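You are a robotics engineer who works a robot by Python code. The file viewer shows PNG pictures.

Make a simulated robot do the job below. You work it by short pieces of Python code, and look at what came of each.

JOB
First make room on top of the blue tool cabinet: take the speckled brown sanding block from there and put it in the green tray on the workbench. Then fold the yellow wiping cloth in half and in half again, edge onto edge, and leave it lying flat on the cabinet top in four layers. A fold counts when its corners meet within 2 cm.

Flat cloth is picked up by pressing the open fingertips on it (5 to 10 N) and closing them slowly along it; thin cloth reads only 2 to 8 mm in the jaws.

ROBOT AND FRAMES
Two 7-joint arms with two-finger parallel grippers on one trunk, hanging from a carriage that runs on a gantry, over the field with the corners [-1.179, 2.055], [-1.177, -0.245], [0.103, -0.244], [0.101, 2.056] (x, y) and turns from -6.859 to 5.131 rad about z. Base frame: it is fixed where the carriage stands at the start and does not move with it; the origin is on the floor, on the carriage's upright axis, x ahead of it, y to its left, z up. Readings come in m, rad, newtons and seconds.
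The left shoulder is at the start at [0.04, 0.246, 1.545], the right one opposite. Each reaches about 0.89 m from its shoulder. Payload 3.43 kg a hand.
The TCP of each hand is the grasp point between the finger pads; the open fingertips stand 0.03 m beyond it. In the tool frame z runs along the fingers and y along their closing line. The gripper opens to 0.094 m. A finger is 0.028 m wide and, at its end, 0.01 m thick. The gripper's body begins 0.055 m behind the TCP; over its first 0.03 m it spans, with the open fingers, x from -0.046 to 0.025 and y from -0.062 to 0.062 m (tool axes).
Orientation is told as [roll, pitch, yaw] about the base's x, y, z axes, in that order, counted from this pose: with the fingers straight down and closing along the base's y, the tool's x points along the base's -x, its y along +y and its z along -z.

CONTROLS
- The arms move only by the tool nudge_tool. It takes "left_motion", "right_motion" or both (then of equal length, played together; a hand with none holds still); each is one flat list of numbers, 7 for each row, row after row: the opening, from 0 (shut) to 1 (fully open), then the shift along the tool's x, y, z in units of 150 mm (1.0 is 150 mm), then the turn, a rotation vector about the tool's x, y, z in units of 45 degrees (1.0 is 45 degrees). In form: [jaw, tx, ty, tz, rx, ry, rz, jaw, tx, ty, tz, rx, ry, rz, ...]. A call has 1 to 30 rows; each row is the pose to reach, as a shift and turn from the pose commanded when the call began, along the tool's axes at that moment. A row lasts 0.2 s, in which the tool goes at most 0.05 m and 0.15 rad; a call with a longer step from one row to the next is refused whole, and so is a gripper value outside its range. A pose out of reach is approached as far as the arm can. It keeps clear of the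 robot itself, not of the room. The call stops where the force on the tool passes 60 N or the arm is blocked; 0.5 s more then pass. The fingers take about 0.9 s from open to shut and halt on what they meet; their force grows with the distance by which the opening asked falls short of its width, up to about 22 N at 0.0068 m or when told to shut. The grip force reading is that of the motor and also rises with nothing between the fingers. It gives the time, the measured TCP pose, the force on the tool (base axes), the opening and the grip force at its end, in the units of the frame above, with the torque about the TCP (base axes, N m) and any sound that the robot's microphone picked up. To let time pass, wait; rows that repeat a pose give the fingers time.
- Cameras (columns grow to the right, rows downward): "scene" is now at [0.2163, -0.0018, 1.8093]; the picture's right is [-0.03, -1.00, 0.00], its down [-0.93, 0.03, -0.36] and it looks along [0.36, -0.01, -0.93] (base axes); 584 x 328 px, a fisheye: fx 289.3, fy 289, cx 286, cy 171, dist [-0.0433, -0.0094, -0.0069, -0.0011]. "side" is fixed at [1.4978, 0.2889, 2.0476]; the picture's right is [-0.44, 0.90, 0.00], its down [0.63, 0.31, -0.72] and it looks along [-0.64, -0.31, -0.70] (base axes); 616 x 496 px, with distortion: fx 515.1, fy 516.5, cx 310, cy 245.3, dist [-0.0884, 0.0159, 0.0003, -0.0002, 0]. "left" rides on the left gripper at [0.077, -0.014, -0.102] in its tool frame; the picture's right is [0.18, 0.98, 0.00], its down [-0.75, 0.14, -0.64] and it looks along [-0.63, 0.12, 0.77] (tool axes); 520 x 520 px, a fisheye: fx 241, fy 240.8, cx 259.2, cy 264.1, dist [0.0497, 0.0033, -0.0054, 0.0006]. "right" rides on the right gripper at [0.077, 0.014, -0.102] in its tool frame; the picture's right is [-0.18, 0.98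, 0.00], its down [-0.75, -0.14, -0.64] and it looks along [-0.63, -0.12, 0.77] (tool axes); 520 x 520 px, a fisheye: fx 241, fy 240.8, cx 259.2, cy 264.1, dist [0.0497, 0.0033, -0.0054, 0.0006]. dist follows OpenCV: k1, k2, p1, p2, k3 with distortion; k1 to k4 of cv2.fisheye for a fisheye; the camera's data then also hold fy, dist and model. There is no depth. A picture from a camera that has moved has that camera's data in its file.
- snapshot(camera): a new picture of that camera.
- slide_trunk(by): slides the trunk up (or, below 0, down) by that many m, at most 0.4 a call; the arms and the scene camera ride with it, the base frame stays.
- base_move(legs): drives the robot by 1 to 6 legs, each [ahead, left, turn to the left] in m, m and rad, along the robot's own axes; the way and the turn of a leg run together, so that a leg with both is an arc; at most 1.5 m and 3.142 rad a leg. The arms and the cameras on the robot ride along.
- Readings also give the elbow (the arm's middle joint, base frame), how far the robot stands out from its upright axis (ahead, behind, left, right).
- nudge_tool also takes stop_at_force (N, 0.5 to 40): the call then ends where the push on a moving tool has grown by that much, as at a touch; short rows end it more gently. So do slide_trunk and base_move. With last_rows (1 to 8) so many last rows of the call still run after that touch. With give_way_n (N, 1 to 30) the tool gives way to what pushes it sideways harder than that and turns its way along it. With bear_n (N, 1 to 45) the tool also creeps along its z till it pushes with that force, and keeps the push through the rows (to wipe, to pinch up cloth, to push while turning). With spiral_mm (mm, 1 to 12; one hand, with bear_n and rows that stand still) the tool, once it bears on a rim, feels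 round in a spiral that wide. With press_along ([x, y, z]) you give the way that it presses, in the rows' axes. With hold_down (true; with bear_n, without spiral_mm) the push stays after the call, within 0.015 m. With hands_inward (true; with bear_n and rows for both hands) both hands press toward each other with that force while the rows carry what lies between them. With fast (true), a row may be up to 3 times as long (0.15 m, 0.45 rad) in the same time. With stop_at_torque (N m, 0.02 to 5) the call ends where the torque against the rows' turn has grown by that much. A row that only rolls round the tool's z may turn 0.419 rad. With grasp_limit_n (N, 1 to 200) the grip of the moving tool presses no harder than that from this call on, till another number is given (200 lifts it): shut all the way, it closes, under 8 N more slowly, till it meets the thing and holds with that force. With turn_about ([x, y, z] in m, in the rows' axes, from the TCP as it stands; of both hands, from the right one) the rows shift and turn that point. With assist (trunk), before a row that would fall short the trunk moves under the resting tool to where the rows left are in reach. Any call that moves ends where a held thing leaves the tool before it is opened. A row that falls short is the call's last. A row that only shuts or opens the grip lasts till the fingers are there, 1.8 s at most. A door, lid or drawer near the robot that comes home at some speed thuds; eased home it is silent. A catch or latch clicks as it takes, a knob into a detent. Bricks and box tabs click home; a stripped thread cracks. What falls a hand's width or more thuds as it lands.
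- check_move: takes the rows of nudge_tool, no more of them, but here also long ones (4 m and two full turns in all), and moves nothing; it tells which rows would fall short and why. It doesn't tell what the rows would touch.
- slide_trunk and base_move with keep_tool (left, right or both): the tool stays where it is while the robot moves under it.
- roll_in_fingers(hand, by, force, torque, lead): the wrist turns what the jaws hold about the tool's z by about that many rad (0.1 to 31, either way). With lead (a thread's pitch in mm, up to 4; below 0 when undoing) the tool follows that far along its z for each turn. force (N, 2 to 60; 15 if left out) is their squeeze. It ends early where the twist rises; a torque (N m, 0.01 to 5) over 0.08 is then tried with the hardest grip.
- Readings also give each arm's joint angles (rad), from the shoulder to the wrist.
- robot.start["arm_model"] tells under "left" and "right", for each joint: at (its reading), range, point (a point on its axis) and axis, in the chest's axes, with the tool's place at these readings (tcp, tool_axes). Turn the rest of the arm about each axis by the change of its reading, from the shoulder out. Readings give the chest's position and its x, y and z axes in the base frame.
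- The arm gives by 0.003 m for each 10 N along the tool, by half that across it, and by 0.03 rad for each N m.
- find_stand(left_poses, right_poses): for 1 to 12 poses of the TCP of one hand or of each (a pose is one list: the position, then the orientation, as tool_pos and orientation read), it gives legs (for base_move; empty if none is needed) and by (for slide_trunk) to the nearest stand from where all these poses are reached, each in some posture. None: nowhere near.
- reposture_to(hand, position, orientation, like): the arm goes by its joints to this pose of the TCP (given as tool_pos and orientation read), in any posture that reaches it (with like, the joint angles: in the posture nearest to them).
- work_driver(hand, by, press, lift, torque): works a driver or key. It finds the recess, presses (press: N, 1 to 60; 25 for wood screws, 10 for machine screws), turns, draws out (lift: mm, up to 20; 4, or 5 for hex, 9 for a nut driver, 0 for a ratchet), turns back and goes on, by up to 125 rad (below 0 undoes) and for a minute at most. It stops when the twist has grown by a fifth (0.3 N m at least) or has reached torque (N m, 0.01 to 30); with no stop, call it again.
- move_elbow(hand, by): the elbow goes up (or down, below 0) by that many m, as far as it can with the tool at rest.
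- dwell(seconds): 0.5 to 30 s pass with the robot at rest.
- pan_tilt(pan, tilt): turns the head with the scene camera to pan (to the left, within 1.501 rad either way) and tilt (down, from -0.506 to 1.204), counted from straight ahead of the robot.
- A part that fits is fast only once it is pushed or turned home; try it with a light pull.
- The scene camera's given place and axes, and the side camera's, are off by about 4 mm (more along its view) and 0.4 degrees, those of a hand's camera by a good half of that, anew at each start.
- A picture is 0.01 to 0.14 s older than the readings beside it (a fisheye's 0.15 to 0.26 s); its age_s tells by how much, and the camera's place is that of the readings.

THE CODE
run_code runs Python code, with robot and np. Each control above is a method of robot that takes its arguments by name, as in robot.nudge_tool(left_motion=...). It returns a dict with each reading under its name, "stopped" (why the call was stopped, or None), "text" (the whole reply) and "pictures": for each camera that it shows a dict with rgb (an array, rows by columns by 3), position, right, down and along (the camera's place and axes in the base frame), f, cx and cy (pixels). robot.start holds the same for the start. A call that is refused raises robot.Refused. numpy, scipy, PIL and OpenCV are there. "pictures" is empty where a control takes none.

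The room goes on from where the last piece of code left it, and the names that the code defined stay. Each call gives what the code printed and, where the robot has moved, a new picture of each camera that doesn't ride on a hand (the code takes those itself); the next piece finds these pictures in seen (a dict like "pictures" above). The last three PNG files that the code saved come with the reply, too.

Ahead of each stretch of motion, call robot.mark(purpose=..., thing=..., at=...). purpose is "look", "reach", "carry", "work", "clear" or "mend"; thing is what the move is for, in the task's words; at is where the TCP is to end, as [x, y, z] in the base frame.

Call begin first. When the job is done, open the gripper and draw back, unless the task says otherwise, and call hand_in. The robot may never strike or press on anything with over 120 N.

Request:
begin()

```text
The code runs in /workdir/runs/start0.
time_s: 0.0
left_tool_pos: [0.5295, -0.0713, 1.2331]
left_orientation: [0.001, -0.001, 0.0]
left_force: [0.6, 0.1, 0.5]
left_torque: [0.0, -0.03, 0.01]
left_gripper_width: 0.094
left_grip_force: 0.0
left_joint angles: [0.654, -0.305, -0.606, 1.276, 0.37, -2.002, 0.316]
left_elbow: [0.2535, 0.1268, 1.3083]
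right_tool_pos: [0.2511, -0.3904, 1.1975]
right_orientation: [-0.001, -0.001, 0.001]
right_force: [-0.1, -0.3, 0.1]
right_torque: [0.0, -0.03, 0.02]
right_gripper_width: 0.0942
right_grip_force: 0.1
right_joint angles: [-0.588, 1.447, 0.316, 2.403, -1.459, -0.274, 2.334]
right_elbow: [0.043, -0.5826, 1.5004]
trunk travel left (down, up): [-0.698, 0.083]
robot x, y, heading: [0.0001, -0.0036, -0.001]
stands out: [0.579, 0.094, 0.318, 0.659]
chest position: [0.0016, 0.0002, 1.5439]
chest axes: [[1.0, 0.0, 0.0], [0.0, 1.0, 0.0], [0.0, 0.0, 1.0]]
head pan, tilt: [-0.031, 1.201]
at 0 s; pictures: scene, side
```

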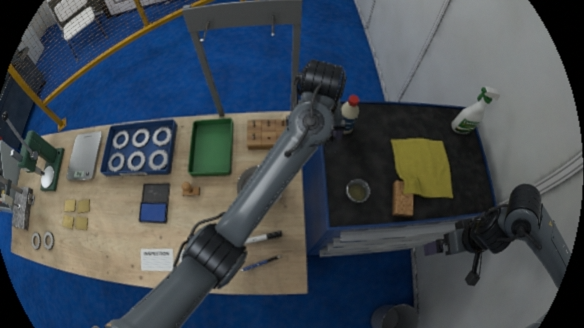

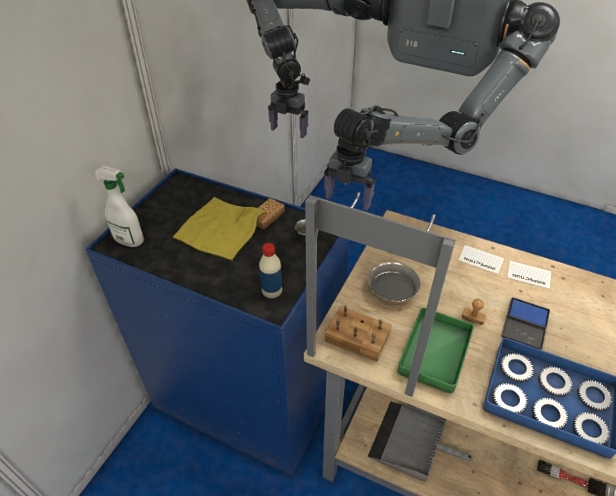

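```python
import cv2, json
from PIL import Image
print({k:(v if k not in('pictures','text') else None) for k,v in robot.start.items()})
P=robot.start['pictures']
for k,v in P.items(): print(k,{a:b for a,b in v.items() if a!='rgb'})
def save(img,name,box=None,s=3):
    if box: img=img[box[1]:box[3],box[0]:box[2]]
    img=cv2.resize(np.ascontiguousarray(img),None,fx=s,fy=s,interpolation=cv2.INTER_CUBIC)
    Image.fromarray(img).save(name)
save(P['scene']['rgb'],'a.png',(300,60,540,280),5)
save(P['side']['rgb'],'b.png',(70,140,370,360),4)
l=robot.snapshot(camera='left');r=robot.snapshot(camera='right')
print(l.keys())
L0=l['pictures']['left'];R0=r['pictures']['right']
save(np.hstack([L0['rgb'],R0['rgb']]),'c.png',None,1.6)
```

```text
{'stopped': None, 'text': None, 'time_s': 0.0, 'left_tool_pos': [0.5295, -0.0713, 1.2331], 'left_orientation': [0.001, -0.001, 0.0], 'left_force': [0.6, 0.1, 0.5], 'left_torque': [0.0, -0.03, 0.01], 'left_gripper_width': 0.094, 'left_grip_force': 0.0, 'left_joint angles': [0.654, -0.305, -0.606, 1.276, 0.37, -2.002, 0.316], 'left_elbow': [0.2535, 0.1268, 1.3083], 'right_tool_pos': [0.2511, -0.3904, 1.1975], 'right_orientation': [-0.001, -0.001, 0.001], 'right_force': [-0.1, -0.3, 0.1], 'right_torque': [0.0, -0.03, 0.02], 'right_gripper_width': 0.0942, 'right_grip_force': 0.1, 'right_joint angles': [-0.588, 1.447, 0.316, 2.403, -1.459, -0.274, 2.334], 'right_elbow': [0.043, -0.5826, 1.5004], 'trunk travel left (down, up)': [-0.698, 0.083], 'robot x, y, heading': [0.0001, -0.0036, -0.001], 'stands out': [0.579, 0.094, 0.318, 0.659], 'chest position': [0.0016, 0.0002, 1.5439], 'chest axes': [[1.0, 0.0, 0.0], [0.0, 1.0, 0.0], [0.0, 0.0, 1.0]], 'head pan, tilt': [-0.031, 1.201], 'pictures': None, 'arm_model': {'left': {'at': [0.6552, -0.30578, -0.60633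, 1.27566, 0.37036, -2.00137, 0.31625], 'range': [[-1.15192, 2.96706], [-0.40143, 2.56563], [-2.56563, 2.56563], [0.03491, 2.51327], [-1.46608, 1.46608], [-2.00713, 2.00713], [-3.00197, 3.00197]], 'point': [[0.04, 0.1732, 0.0], [0.04, 0.2462, 0.0], [0.0991, 0.2156, -0.0768], [0.254, 0.1272, -0.2363], [0.4624, -0.0488, -0.1545], [0.5299, -0.0709, -0.1219], [0.5299, -0.0709, -0.1769]], 'axis': [[0.0, -1.0, 0.0], [0.7929, 0.0, 0.6093], [-0.5811, 0.301, 0.7562], [-0.6025, -0.7837, -0.1511], [-0.3968, 0.1299, 0.9087], [-0.311, -0.9504, 0.0], [-0.0001, 0.0001, 1.0]], 'slides': [False, False, False, False, False, False, False], 'tcp': [0.5299, -0.0709, -0.3119], 'tool_axes': [[-1.0, 0.0, -0.0001], [0.0, 1.0, -0.0001], [0.0001, -0.0001, -1.0]]}, 'right': {'at': [-0.58835, 1.44653, 0.31521, 2.40245, -1.45997, -0.27384, 2.33316], 'range': [[-1.15192, 2.96706], [-0.40143, 2.56563], [-2.56563, 2.56563], [0.03491, 2.51327], [-1.46608, 1.46608], [-2.00713, 2.00713], [-3.00197, 3.00197]], 'point': [[0.04, -0.1732, 0.0], [0.04, -0.2462, 0.0], [0.033, -0.347, -0.0105], [0.0468, -0.5836, -0.0434], [0.2653, -0.4051, -0.0821], [0.2507, -0.3898, -0.1573], [0.2507, -0.3899, -0.2123]], 'axis': [[0.0, -1.0, 0.0], [-0.8319, 0.0, 0.5549], [-0.0688, -0.9923, -0.1031], [0.2656, -0.1178, 0.9569], [0.6644, -0.6968, -0.2702], [0.7237, 0.6901, -0.0003], [0.0, -0.0004, -1.0]], 'slides': [False, False, False, False, False, False, False], 'tcp': [0.2507, -0.3899, -0.3473], 'tool_axes': [[-1.0, 0.0008, 0.0], [0.0008, 1.0, -0.0004], [0.0, -0.0004, -1.0]]}}}
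scene {'position': array([ 2.1630e-01, -1.8000e-03,  1.8093e+00]), 'right': array([-0.031 , -0.9995,  0.    ]), 'down': array([-0.9316,  0.0289, -0.3624]), 'along': array([ 0.3622, -0.0112, -0.932 ]), 'f': 289.3, 'cx': 286.0, 'cy': 171.0, 'fy': 289.0, 'dist': array([-0.0433, -0.0094, -0.0069, -0.0011]), 'model': 'fisheye', 'age_s': 0.193}
right {'position': array([ 0.1736, -0.3745,  1.3022]), 'right': array([ 0.1842,  0.9829, -0.002 ]), 'down': array([ 0.7539, -0.1399,  0.642 ]), 'along': array([ 0.6306, -0.1197, -0.7668]), 'f': 241.0, 'cx': 259.2, 'cy': 264.1, 'fy': 240.8, 'dist': array([ 0.0497,  0.0033, -0.0054,  0.0006]), 'model': 'fisheye', 'age_s': 0.171}
left {'position': array([ 0.4528, -0.0844,  1.3365]), 'right': array([-0.1848,  0.9828, -0.001 ]), 'down': array([0.7527, 0.1422, 0.6428]), 'along': array([ 0.6318,  0.1181, -0.7661]), 'f': 241.0, 'cx': 259.2, 'cy': 264.1, 'fy': 240.8, 'dist': array([ 0.0497,  0.0033, -0.0054,  0.0006]), 'model': 'fisheye', 'age_s': 0.213}
side {'position': array([1.4978, 0.2889, 2.0476]), 'right': array([-0.4374,  0.8992,  0.    ]), 'down': array([ 0.6276,  0.3053, -0.7162]), 'along': array([-0.644 , -0.3133, -0.6979]), 'f': 515.1, 'cx': 310.0, 'cy': 245.3, 'fy': 516.5, 'dist': array([-0.0884,  0.0159,  0.0003, -0.0002,  0.    ]), 'model': 'radial', 'age_s': 0.036}
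dict_keys(['stopped', 'text', 'taken', 'pictures'])
at 0 s; pictures: a.png, b.png, c.png
```

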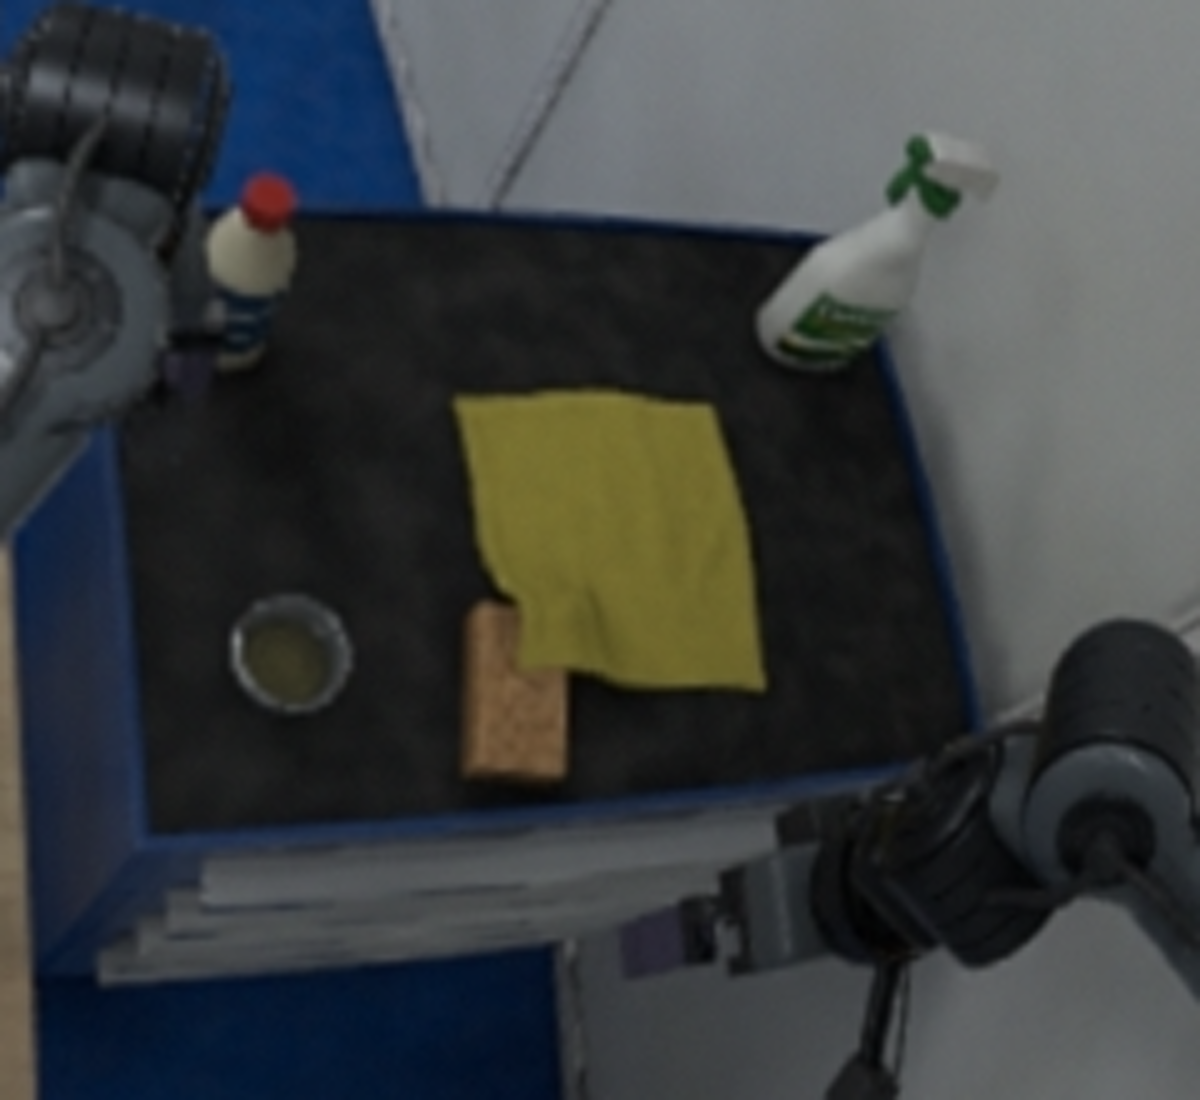

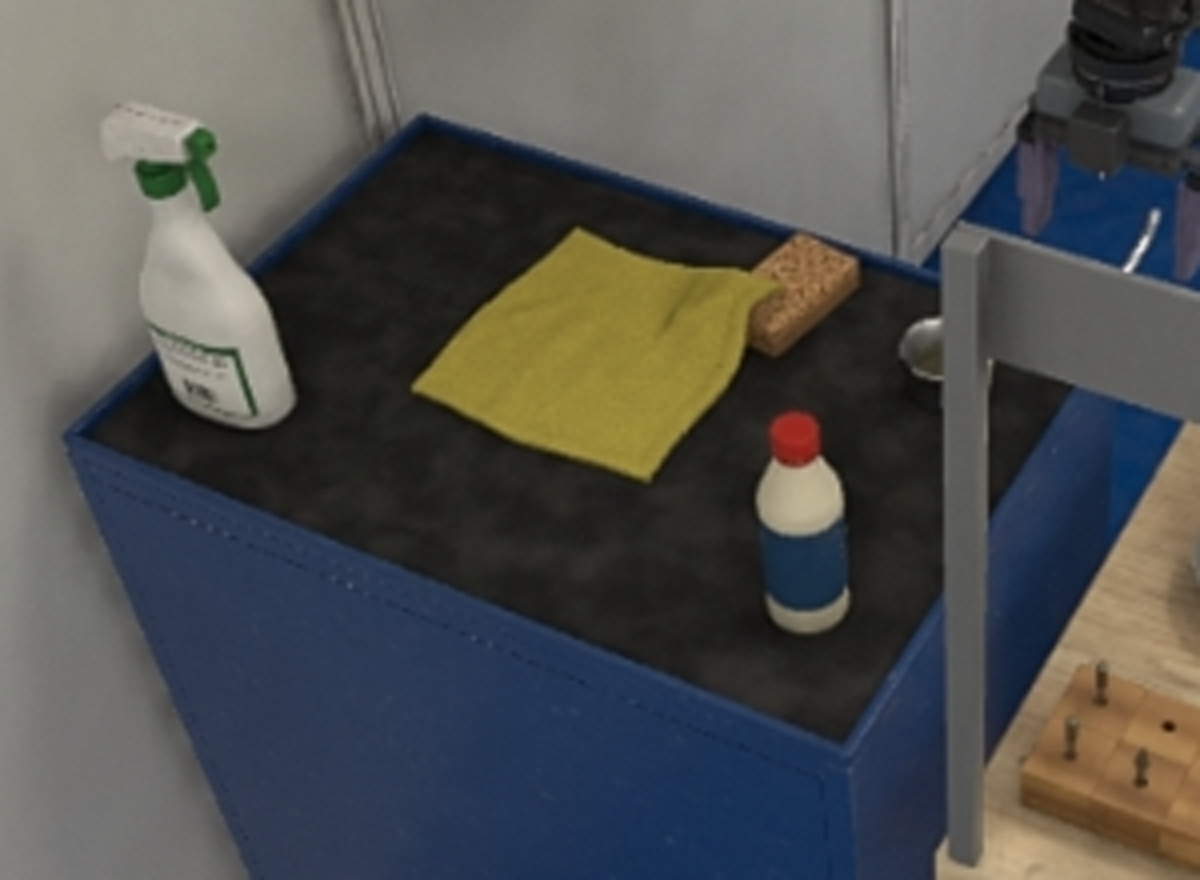

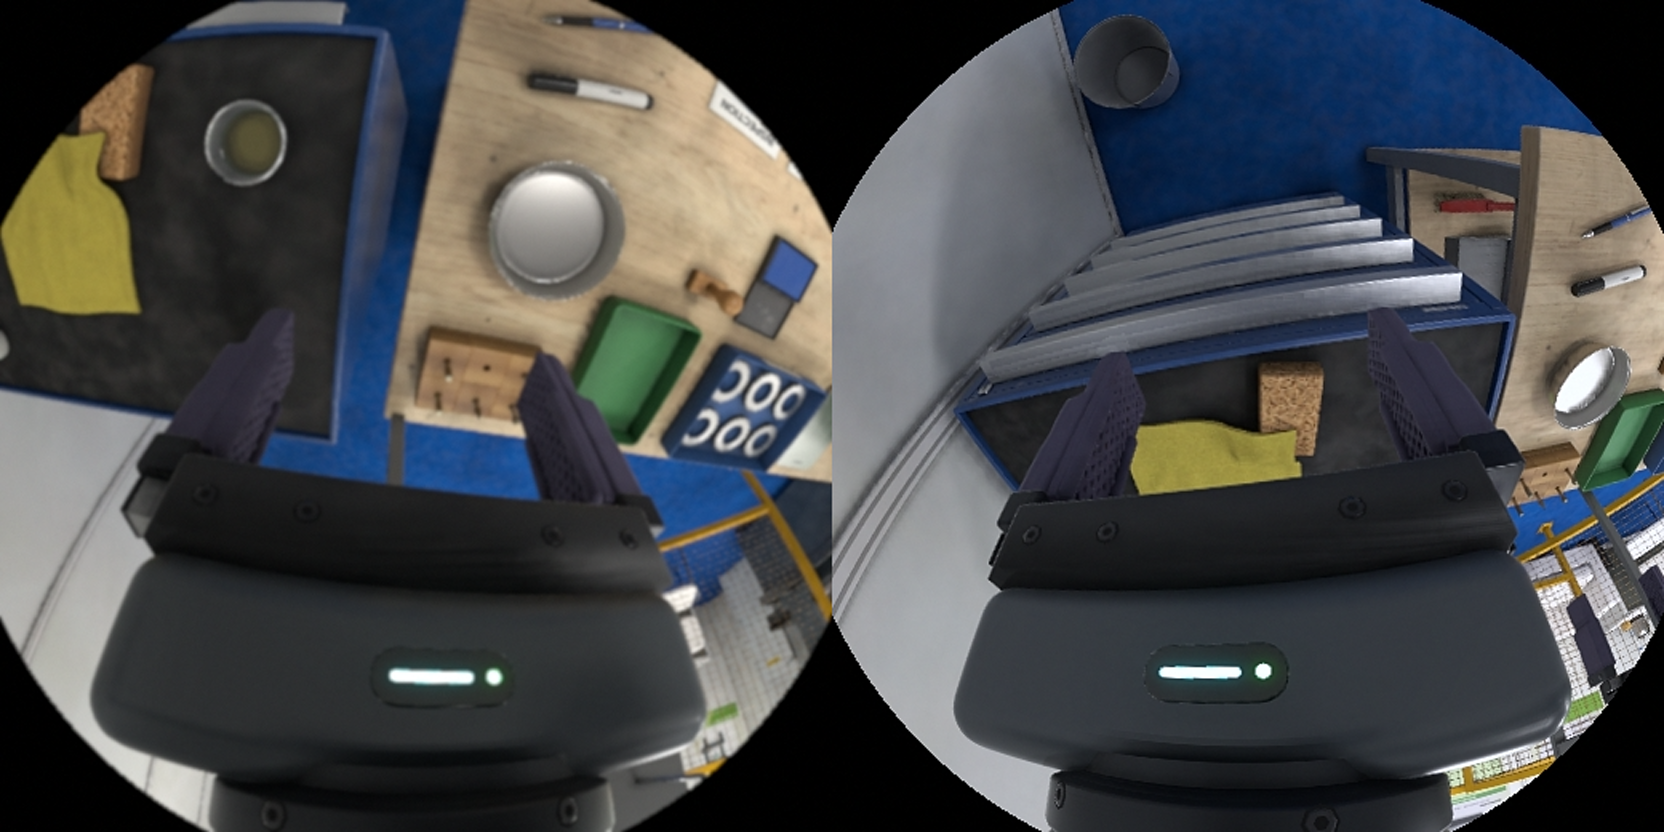

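```python
def ray(c,u,v):
    K=np.array([[c['f'],0,c['cx']],[0,c.get('fy',c['f']),c['cy']],[0,0,1.]])
    p=np.array([[[u,v]]],float)
    if c['model']=='fisheye':
        x=(u-c['cx'])/c['f'];y=(v-c['cy'])/c['fy'];td=np.hypot(x,y);k=c['dist'];t=td
        for _ in range(30):
            t=t-(t*(1+k[0]*t**2+k[1]*t**4+k[2]*t**6+k[3]*t**8)-td)/(1+3*k[0]*t**2+5*k[1]*t**4+7*k[2]*t**6+9*k[3]*t**8)
        q=np.array([x/td*np.sin(t),y/td*np.sin(t),np.cos(t)])
    else:
        q=cv2.undistortPoints(p,K,np.array(c['dist']))[0,0];q=np.array([q[0],q[1],1])
    d=q[0]*np.array(c['right'])+q[1]*np.array(c['down'])+q[2]*np.array(c['along'])
    return np.array(c['position']),d/np.linalg.norm(d)
def proj(c,X):
    X=np.atleast_2d(X)-c['position']
    q=np.stack([X@c['right'],X@c['down'],X@c['along']],1);k=c['dist']
    if c['model']=='fisheye':
        r=np.hypot(q[:,0],q[:,1])+1e-12;t=np.arctan2(r,q[:,2]);td=t*(1+k[0]*t**2+k[1]*t**4+k[2]*t**6+k[3]*t**8)
        x=q[:,0]/r*td;y=q[:,1]/r*td
    else:
        a=q[:,0]/q[:,2];b=q[:,1]/q[:,2];r2=a*a+b*b;f=1+k[0]*r2+k[1]*r2**2+k[4]*r2**3
        x=a*f+2*k[2]*a*b+k[3]*(r2+2*a*a);y=b*f+k[2]*(r2+2*b*b)+2*k[3]*a*b
    return np.stack([x*c['f']+c['cx'],y*c['fy']+c['cy']],1)
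def tri(*obs):
    A=np.zeros((3,3));b=np.zeros(3);rs=[]
    for c,u,v in obs:
        o,d=ray(c,u,v);M=np.eye(3)-np.outer(d,d);A+=M;b+=M@o;rs.append((o,M))
    X=np.linalg.solve(A,b)
    return X.round(4),[round(float(np.linalg.norm(M@(X-o))),4) for o,M in rs]
def onz(c,u,v,z):
    o,d=ray(c,u,v);return (o+d*(z-o[2])/d[2]).round(4)
S0=P['scene'];D0=P['side']
sc=lambda x,y:(S0,300+(x+.5)/5-.5,60+(y+.5)/5-.5)
sd=lambda x,y:(D0,70+(x+.5)/4-.5,140+(y+.5)/4-.5)
lf=lambda x,y:(L0,(x+.5)/1.6-.5,(y+.5)/1.6-.5)
rt=lambda x,y:(R0,(x+.5)/1.6-.5-520,(y+.5)/1.6-.5)
print('far left',tri(sc(455,397),sd(650,481),lf(140,313)))
print('far right',tri(sc(714,404),sd(411,387),lf(19,304)))
print('near right',tri(sc(766,690),sd(579,227)))
print('near left',tri(sc(519,667),sd(782,287),rt(1297,431),lf(105,133)))
print('blk top near right',tri(sc(566,779),sd(803,235),rt(1260,369)))
print('blk top near left',tri(sc(470,777),sd(859,260),rt(1323,369)))
print('blk top far left',tri(sc(475,603),sd(770,325),rt(1316,456)))
print('cab near left',tri(sc(140,845),lf(385,32),rt(1513,317)))
print('cab far left',tri(sd(847,755),lf(335,440)))
print('cab near right',tri(sd(422,116),rt(957,408)))
print('cap',tri(sc(269,195),sd(795,428)))
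print('cup',tri(sc(291,653),lf(246,142)))
print('spray',tri(sc(960,160),sd(150,125)))
save(S0['rgb'],'a.png',(130,0,330,220),5)
save(D0['rgb'],'b.png',(290,180,530,420),4)
save(L0['rgb'],'c.png',(300,130,500,330),5)
```

```text
far left (array([ 0.6529, -0.3775,  0.9644]), [0.0014, 0.0011, 0.0006])
far right (array([ 0.6488, -0.5975,  0.9663]), [0.0008, 0.0019, 0.0015])
near right (array([ 0.4273, -0.5887,  0.9642]), [0.0003, 0.0003])
near left (array([ 0.4482, -0.3757,  0.9937]), [0.0018, 0.0028, 0.0034, 0.0011])
blk top near right (array([ 0.3739, -0.402 ,  0.9826]), [0.0032, 0.0004, 0.0032])
blk top near left (array([ 0.3828, -0.3404,  0.9828]), [0.0025, 0.0046, 0.0022])
blk top far left (array([ 0.4928, -0.3574,  0.9927]), [0.0033, 0.0065, 0.0032])
cab near left (array([ 0.3557, -0.1276,  0.9713]), [0.0012, 0.001, 0.0014])
cab far left (array([ 0.8081, -0.1273,  0.9656]), [0.0016, 0.0016])
cab near right (array([ 0.3574, -0.8025,  0.9638]), [0.0019, 0.0019])
cap (array([ 0.7023, -0.2153,  1.1305]), [0.0006, 0.0006])
cup (array([ 0.4629, -0.225 ,  0.9967]), [0.0008, 0.0008])
spray (array([ 0.7135, -0.7133,  1.2169]), [0.002, 0.002])
at 0 s; pictures: a.png, b.png, c.png
```

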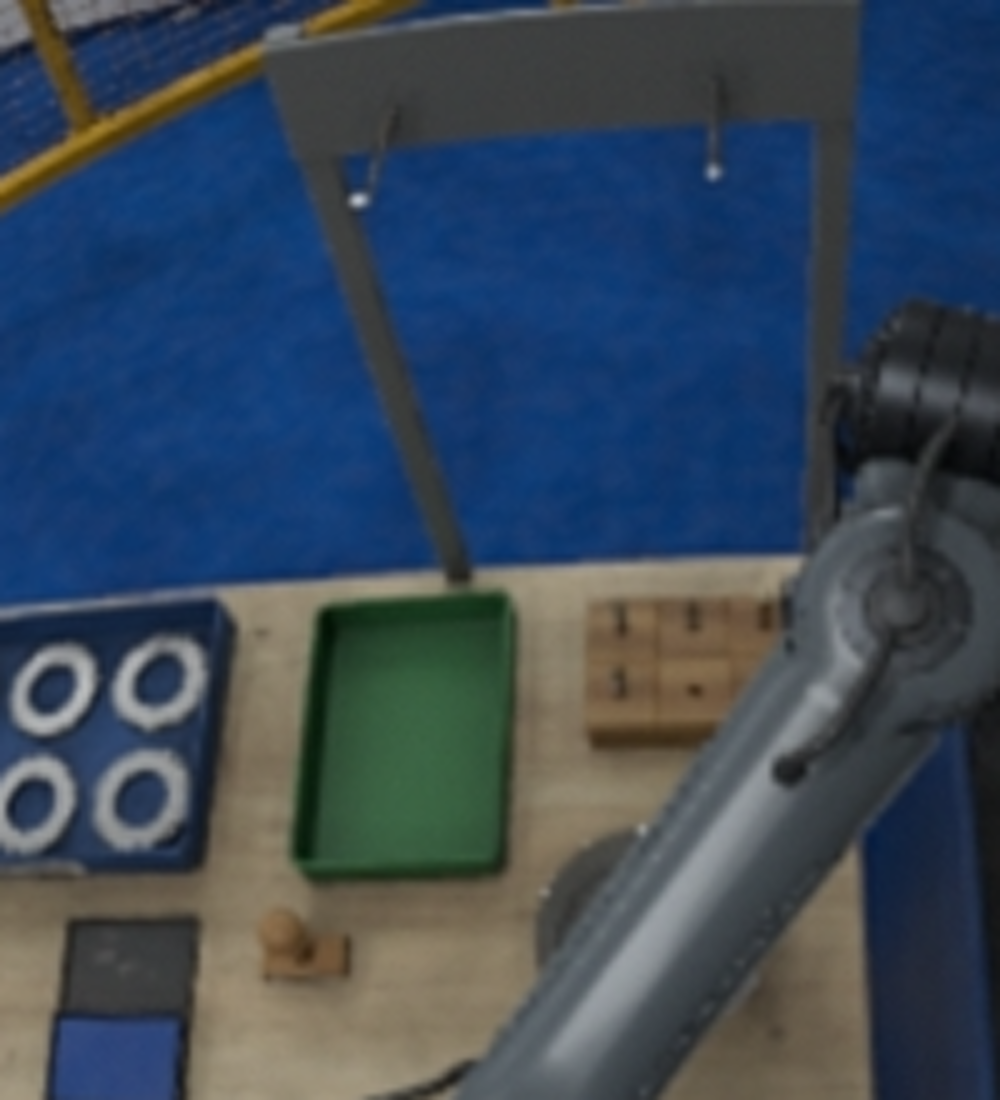

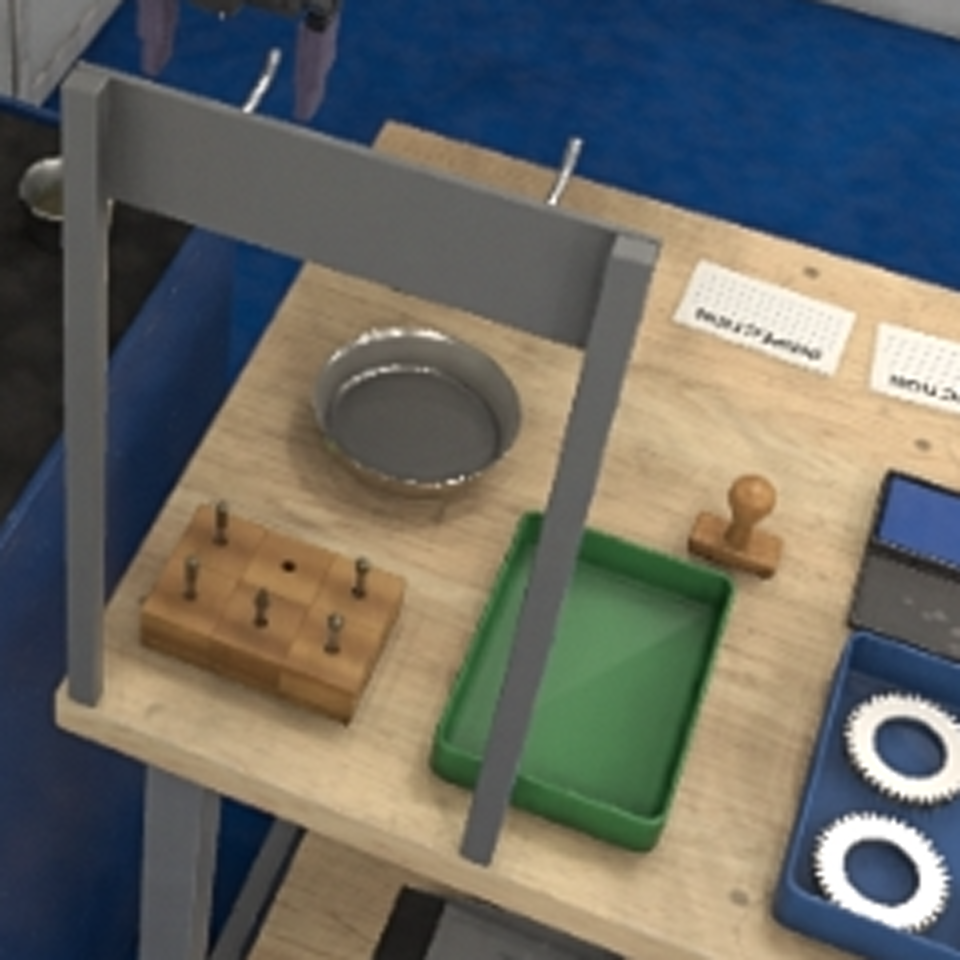

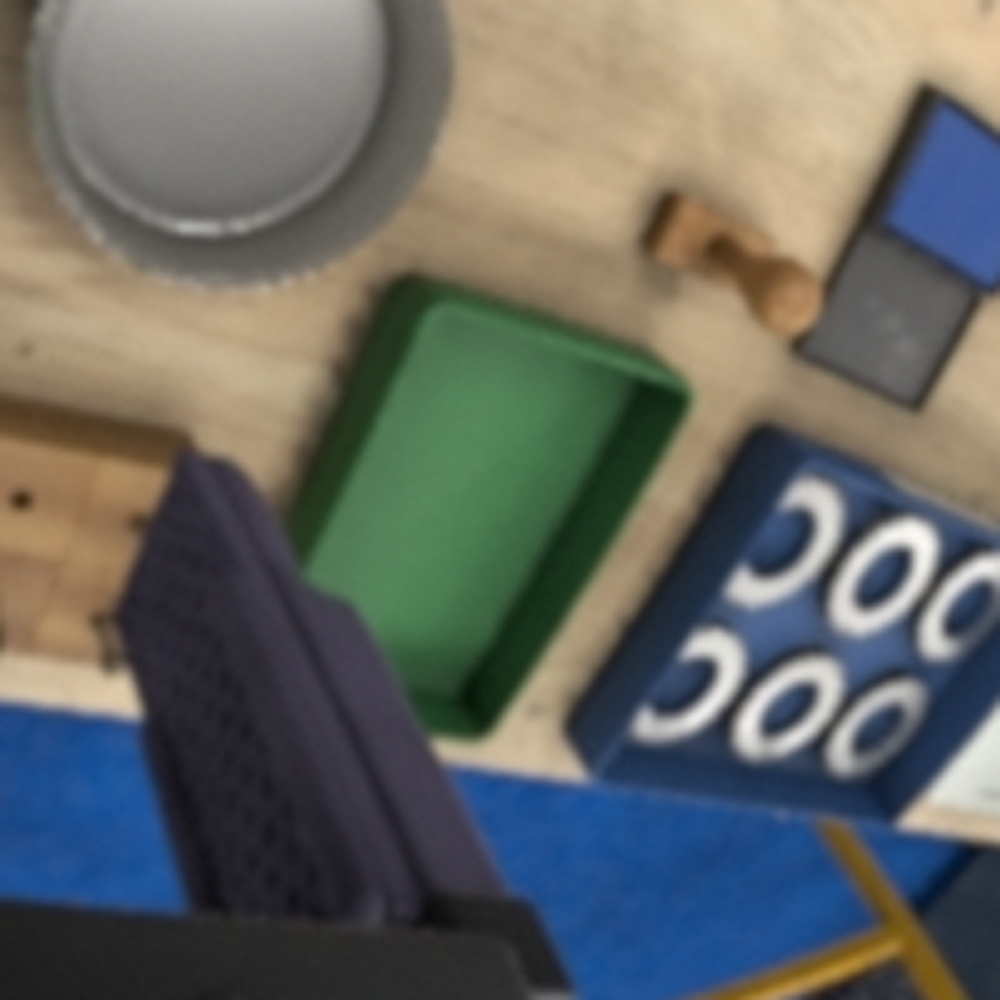

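```python
def mk(c,x0,y0,s): return lambda x,y:(c,x0+(x+.5)/s-.5,y0+(y+.5)/s-.5)
a=mk(S0,130,0,5);b=mk(D0,290,180,4);c=mk(L0,300,130,5)
print('tray near left',tri(a(295,858),b(733,578),c(690,390)))
print('tray near right',tri(a(500,862),b(526,514),c(435,298)))
print('tray far left',tri(a(322,604),b(657,823),c(485,738)))
print('tray far right',tri(a(510,593),b(436,745)))
print('hook1',tri(a(358,200),b(577,142)))
print('hook2',tri(a(713,172),b(276,52)))
print('rack top left',tri(a(268,48),b(660,243)))
print('post base',tri(a(458,580),b(478,858)))
print('stamp',tri(a(284,932),b(752,497),c(790,298)))
print('bench corner',tri((S0,308,293),b(388,122)))
def ortho(c,z,xr=(0.33,0.73),yr=(-0.68,-0.28),res=0.0005,grid=0.05):
    xs=np.arange(xr[1],xr[0],-res);ys=np.arange(yr[1],yr[0],-res)
    X,Y=np.meshgrid(xs,ys,indexing='ij')
    uv=proj(c,np.stack([X.ravel(),Y.ravel(),np.full(X.size,z)],1)).astype(np.float32)
    im=cv2.remap(np.ascontiguousarray(c['rgb']),uv[:,0].reshape(X.shape),uv[:,1].reshape(X.shape),cv2.INTER_CUBIC)
    if grid:
        ov=im.copy()
        for x in np.arange(np.ceil(xr[0]/grid)*grid,xr[1],grid):
            r=int(round((xr[1]-x)/res));cv2.line(ov,(0,r),(im.shape[1],r),(0,255,255),1);cv2.putText(im,'%.2f'%x,(2,r-2),0,.4,(255,255,255),1)
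        for y in np.arange(np.ceil(yr[0]/grid)*grid,yr[1],grid):
            r=int(round((yr[1]-y)/res));cv2.line(ov,(r,0),(r,im.shape[0]),(0,255,255),1);cv2.putText(im,'%.2f'%y,(r+2,12),0,.4,(255,255,255),1)
        im=cv2.addWeighted(im,.7,ov,.3,0)
    return im
ims=[ortho(c_,0.992,(0.33,0.55),(-0.48,-0.28),0.0005) for c_ in (S0,D0,L0,R0)]
Image.fromarray(np.hstack(ims)).save('a.png')
ims=[ortho(c_,0.964) for c_ in (S0,D0)]
Image.fromarray(np.hstack(ims)).save('b.png')
save(R0['rgb'],'c.png',(170,200,330,330),7)
```

```text
tray near left (array([0.5597, 0.316 , 0.9422]), [0.003, 0.0023, 0.0025])
tray near right (array([0.5585, 0.175 , 0.9359]), [0.0021, 0.0018, 0.0033])
tray far left (array([0.7605, 0.3196, 0.9405]), [0.003, 0.0007, 0.003])
tray far right (array([0.7644, 0.1777, 0.9367]), [0.0014, 0.0014])
hook1 (array([0.7018, 0.173 , 1.3838]), [0.0008, 0.0008])
hook2 (array([0.7015, 0.0132, 1.3839]), [0.0001, 0.0001])
rack top left (array([0.7935, 0.23  , 1.4176]), [0.0025, 0.0025])
post base (array([0.8041, 0.226 , 0.8967]), [0.0001, 0.0001])
stamp (array([0.5022, 0.3125, 0.9653]), [0.0027, 0.0017, 0.0031])
bench corner (array([ 0.163 , -0.0673,  0.8956]), [0.0011, 0.0011])
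at 0 s; pictures: a.png, b.png, c.png
```

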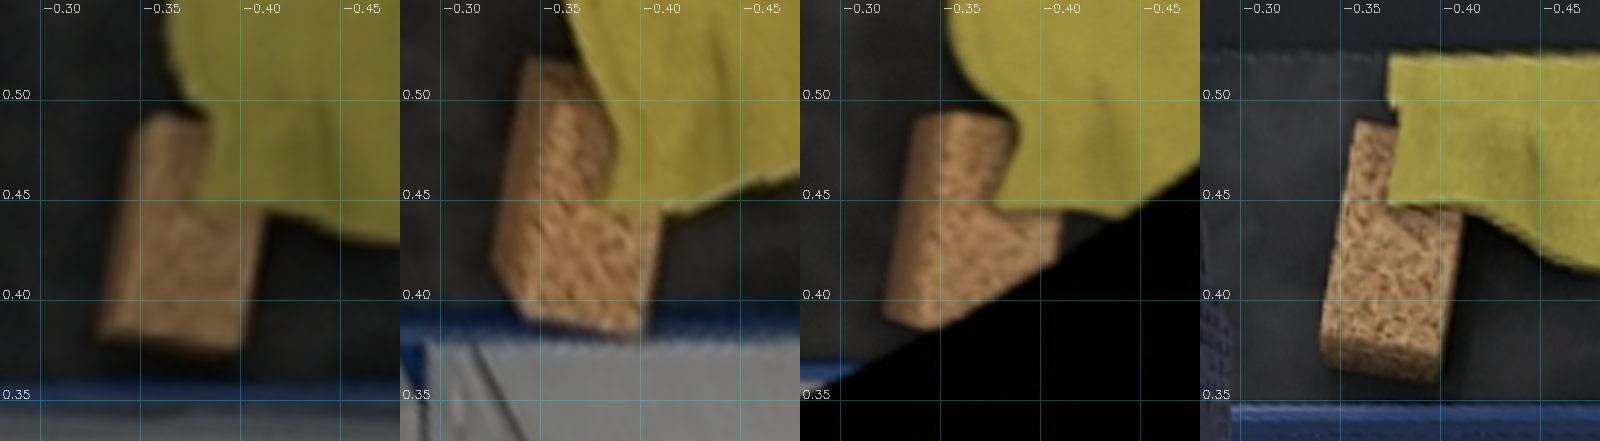

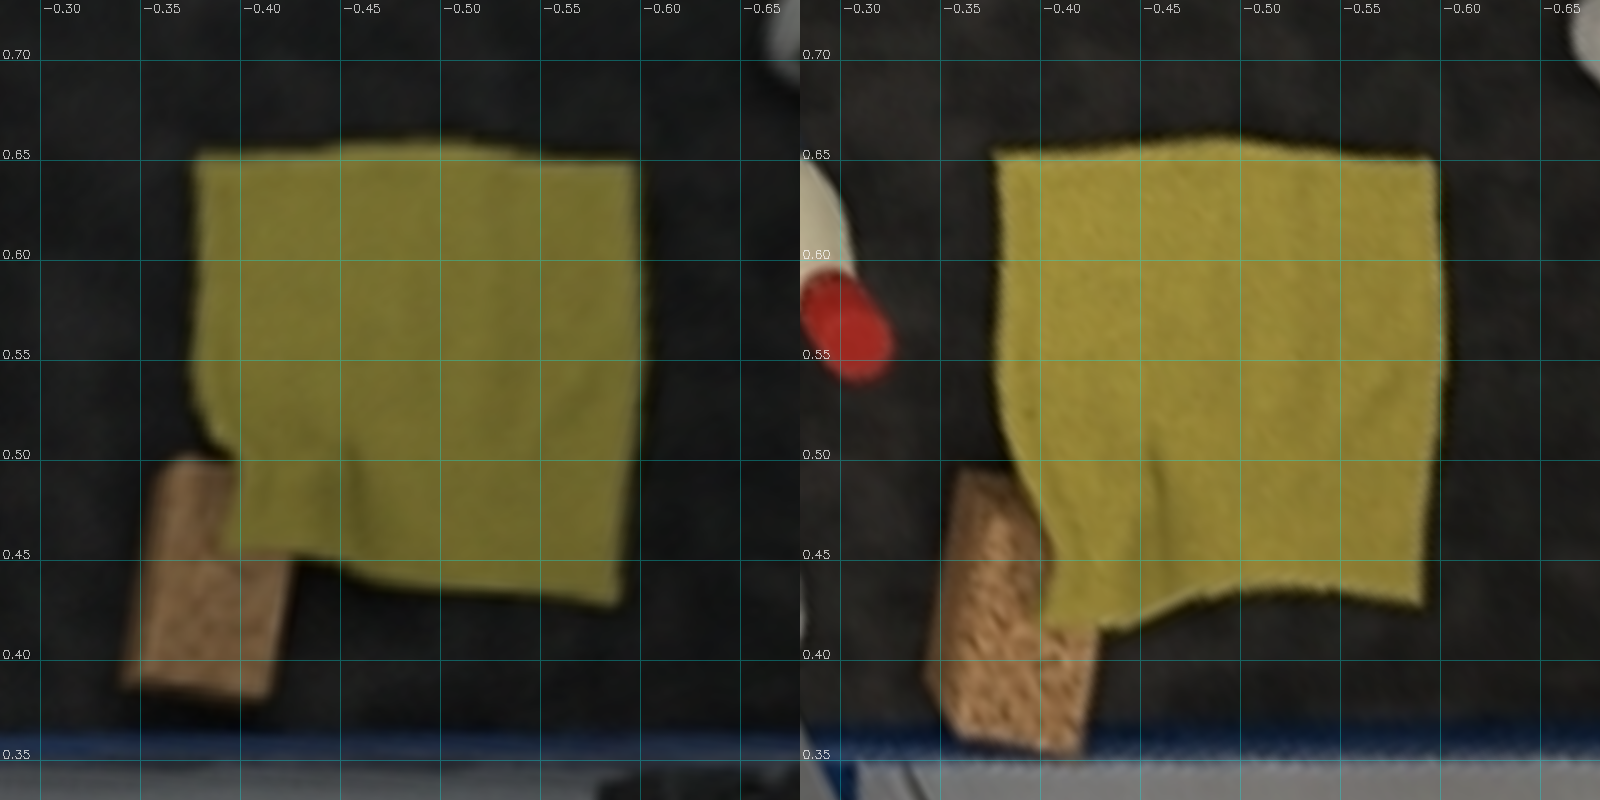

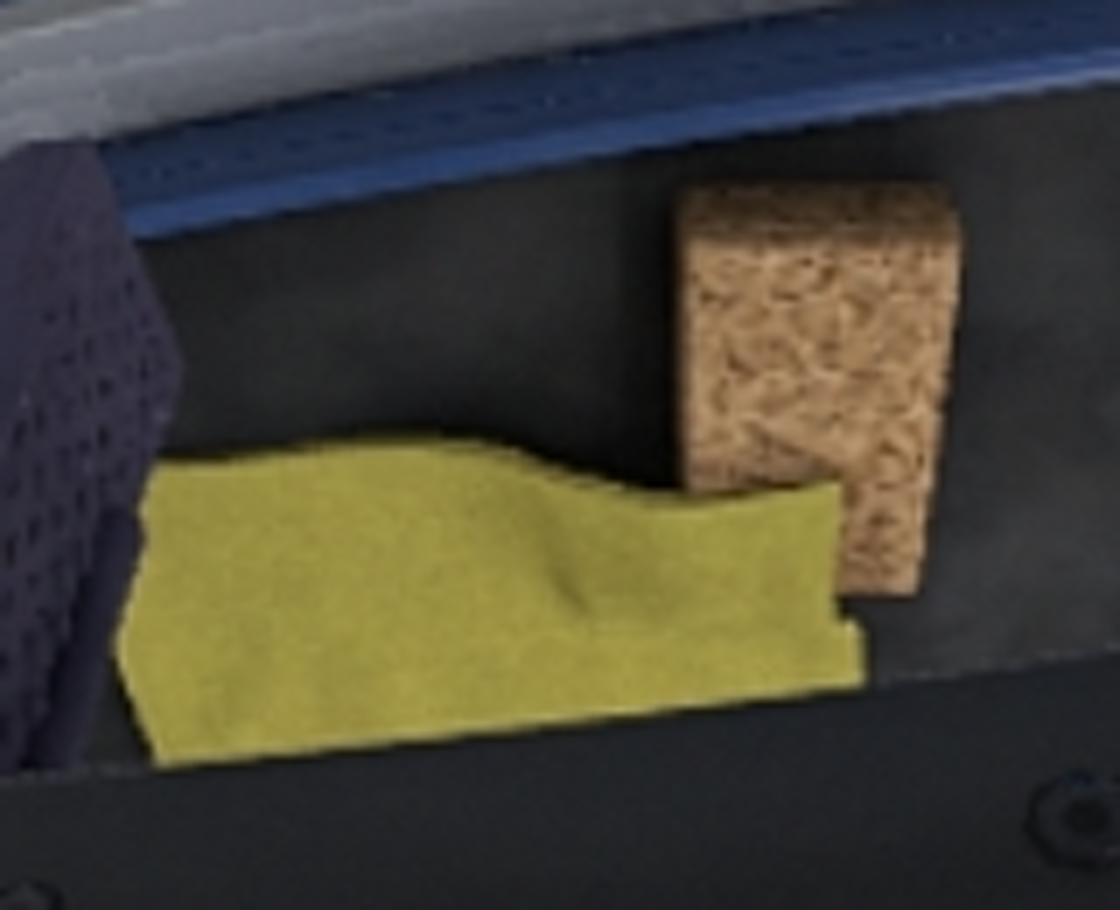

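```python
print('wall floor',onz(*sc(560,950),0),onz(*sc(565,1090),0),onz(*sc(420,200),0),onz(*sc(372,5),0))
print('wall floor r',onz(*rt(1118,230),0),onz(*rt(1055,15),0))
from scipy.spatial.transform import Rotation as Rot
R0m=np.diag([-1.,1,-1])
def Rm(rpy): return Rot.from_euler('xyz',rpy).as_matrix()@R0m
def rpy(R): return Rot.from_matrix(R@R0m.T).as_euler('xyz')
h=np.pi/2
Lp=[[0.41,-0.375,0.995,0,0,-0.14],[0.62,0.247,0.935,0,0,0],[0.64,-0.40,0.99,0,0,-h],[0.44,-0.40,0.99,0,0,-h]]
Rp=[[0.64,-0.575,0.99,0,0,h],[0.44,-0.575,0.99,0,0,h]]
print(robot.find_stand(left_poses=Lp,right_poses=Rp))
print(robot.find_stand(left_poses=Lp[:2]))
print(robot.find_stand(left_poses=Lp[2:],right_poses=Rp))
s=robot.snapshot(camera='side')
save(D0['rgb'],'a.png',None,2);save(S0['rgb'],'b.png',None,2.5)
```

```text
wall floor [ 0.3289 -0.8459  0.    ] [ 0.136  -0.8375  0.    ] [ 1.5101 -0.8252  0.    ] [ 1.9438 -0.8342 -0.    ]
wall floor r [ 0.3364 -0.8476 -0.    ] [-0.4272 -0.8496 -0.    ]
{'stopped': None, 'text': 'legs: [[0.0998, -0.244, 0.0], [0.0, 0.0, -0.262]]\nby: -0.3', 'legs': [[0.0998, -0.244, 0.0], [0.0, 0.0, -0.262]], 'by': -0.3, 'pictures': {}}
{'stopped': None, 'text': 'legs: [[0.075, -0.15, 0.0], [0.0, 0.0, -0.262]]\nby: -0.2', 'legs': [[0.075, -0.15, 0.0], [0.0, 0.0, -0.262]], 'by': -0.2, 'pictures': {}}
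{'stopped': None, 'text': 'legs: [[0.0998, -0.244, 0.0], [0.0, 0.0, -0.262]]\nby: -0.3', 'legs': [[0.0998, -0.244, 0.0], [0.0, 0.0, -0.262]], 'by': -0.3, 'pictures': {}}
at 0 s; pictures: scene, side, a.png, b.png
```

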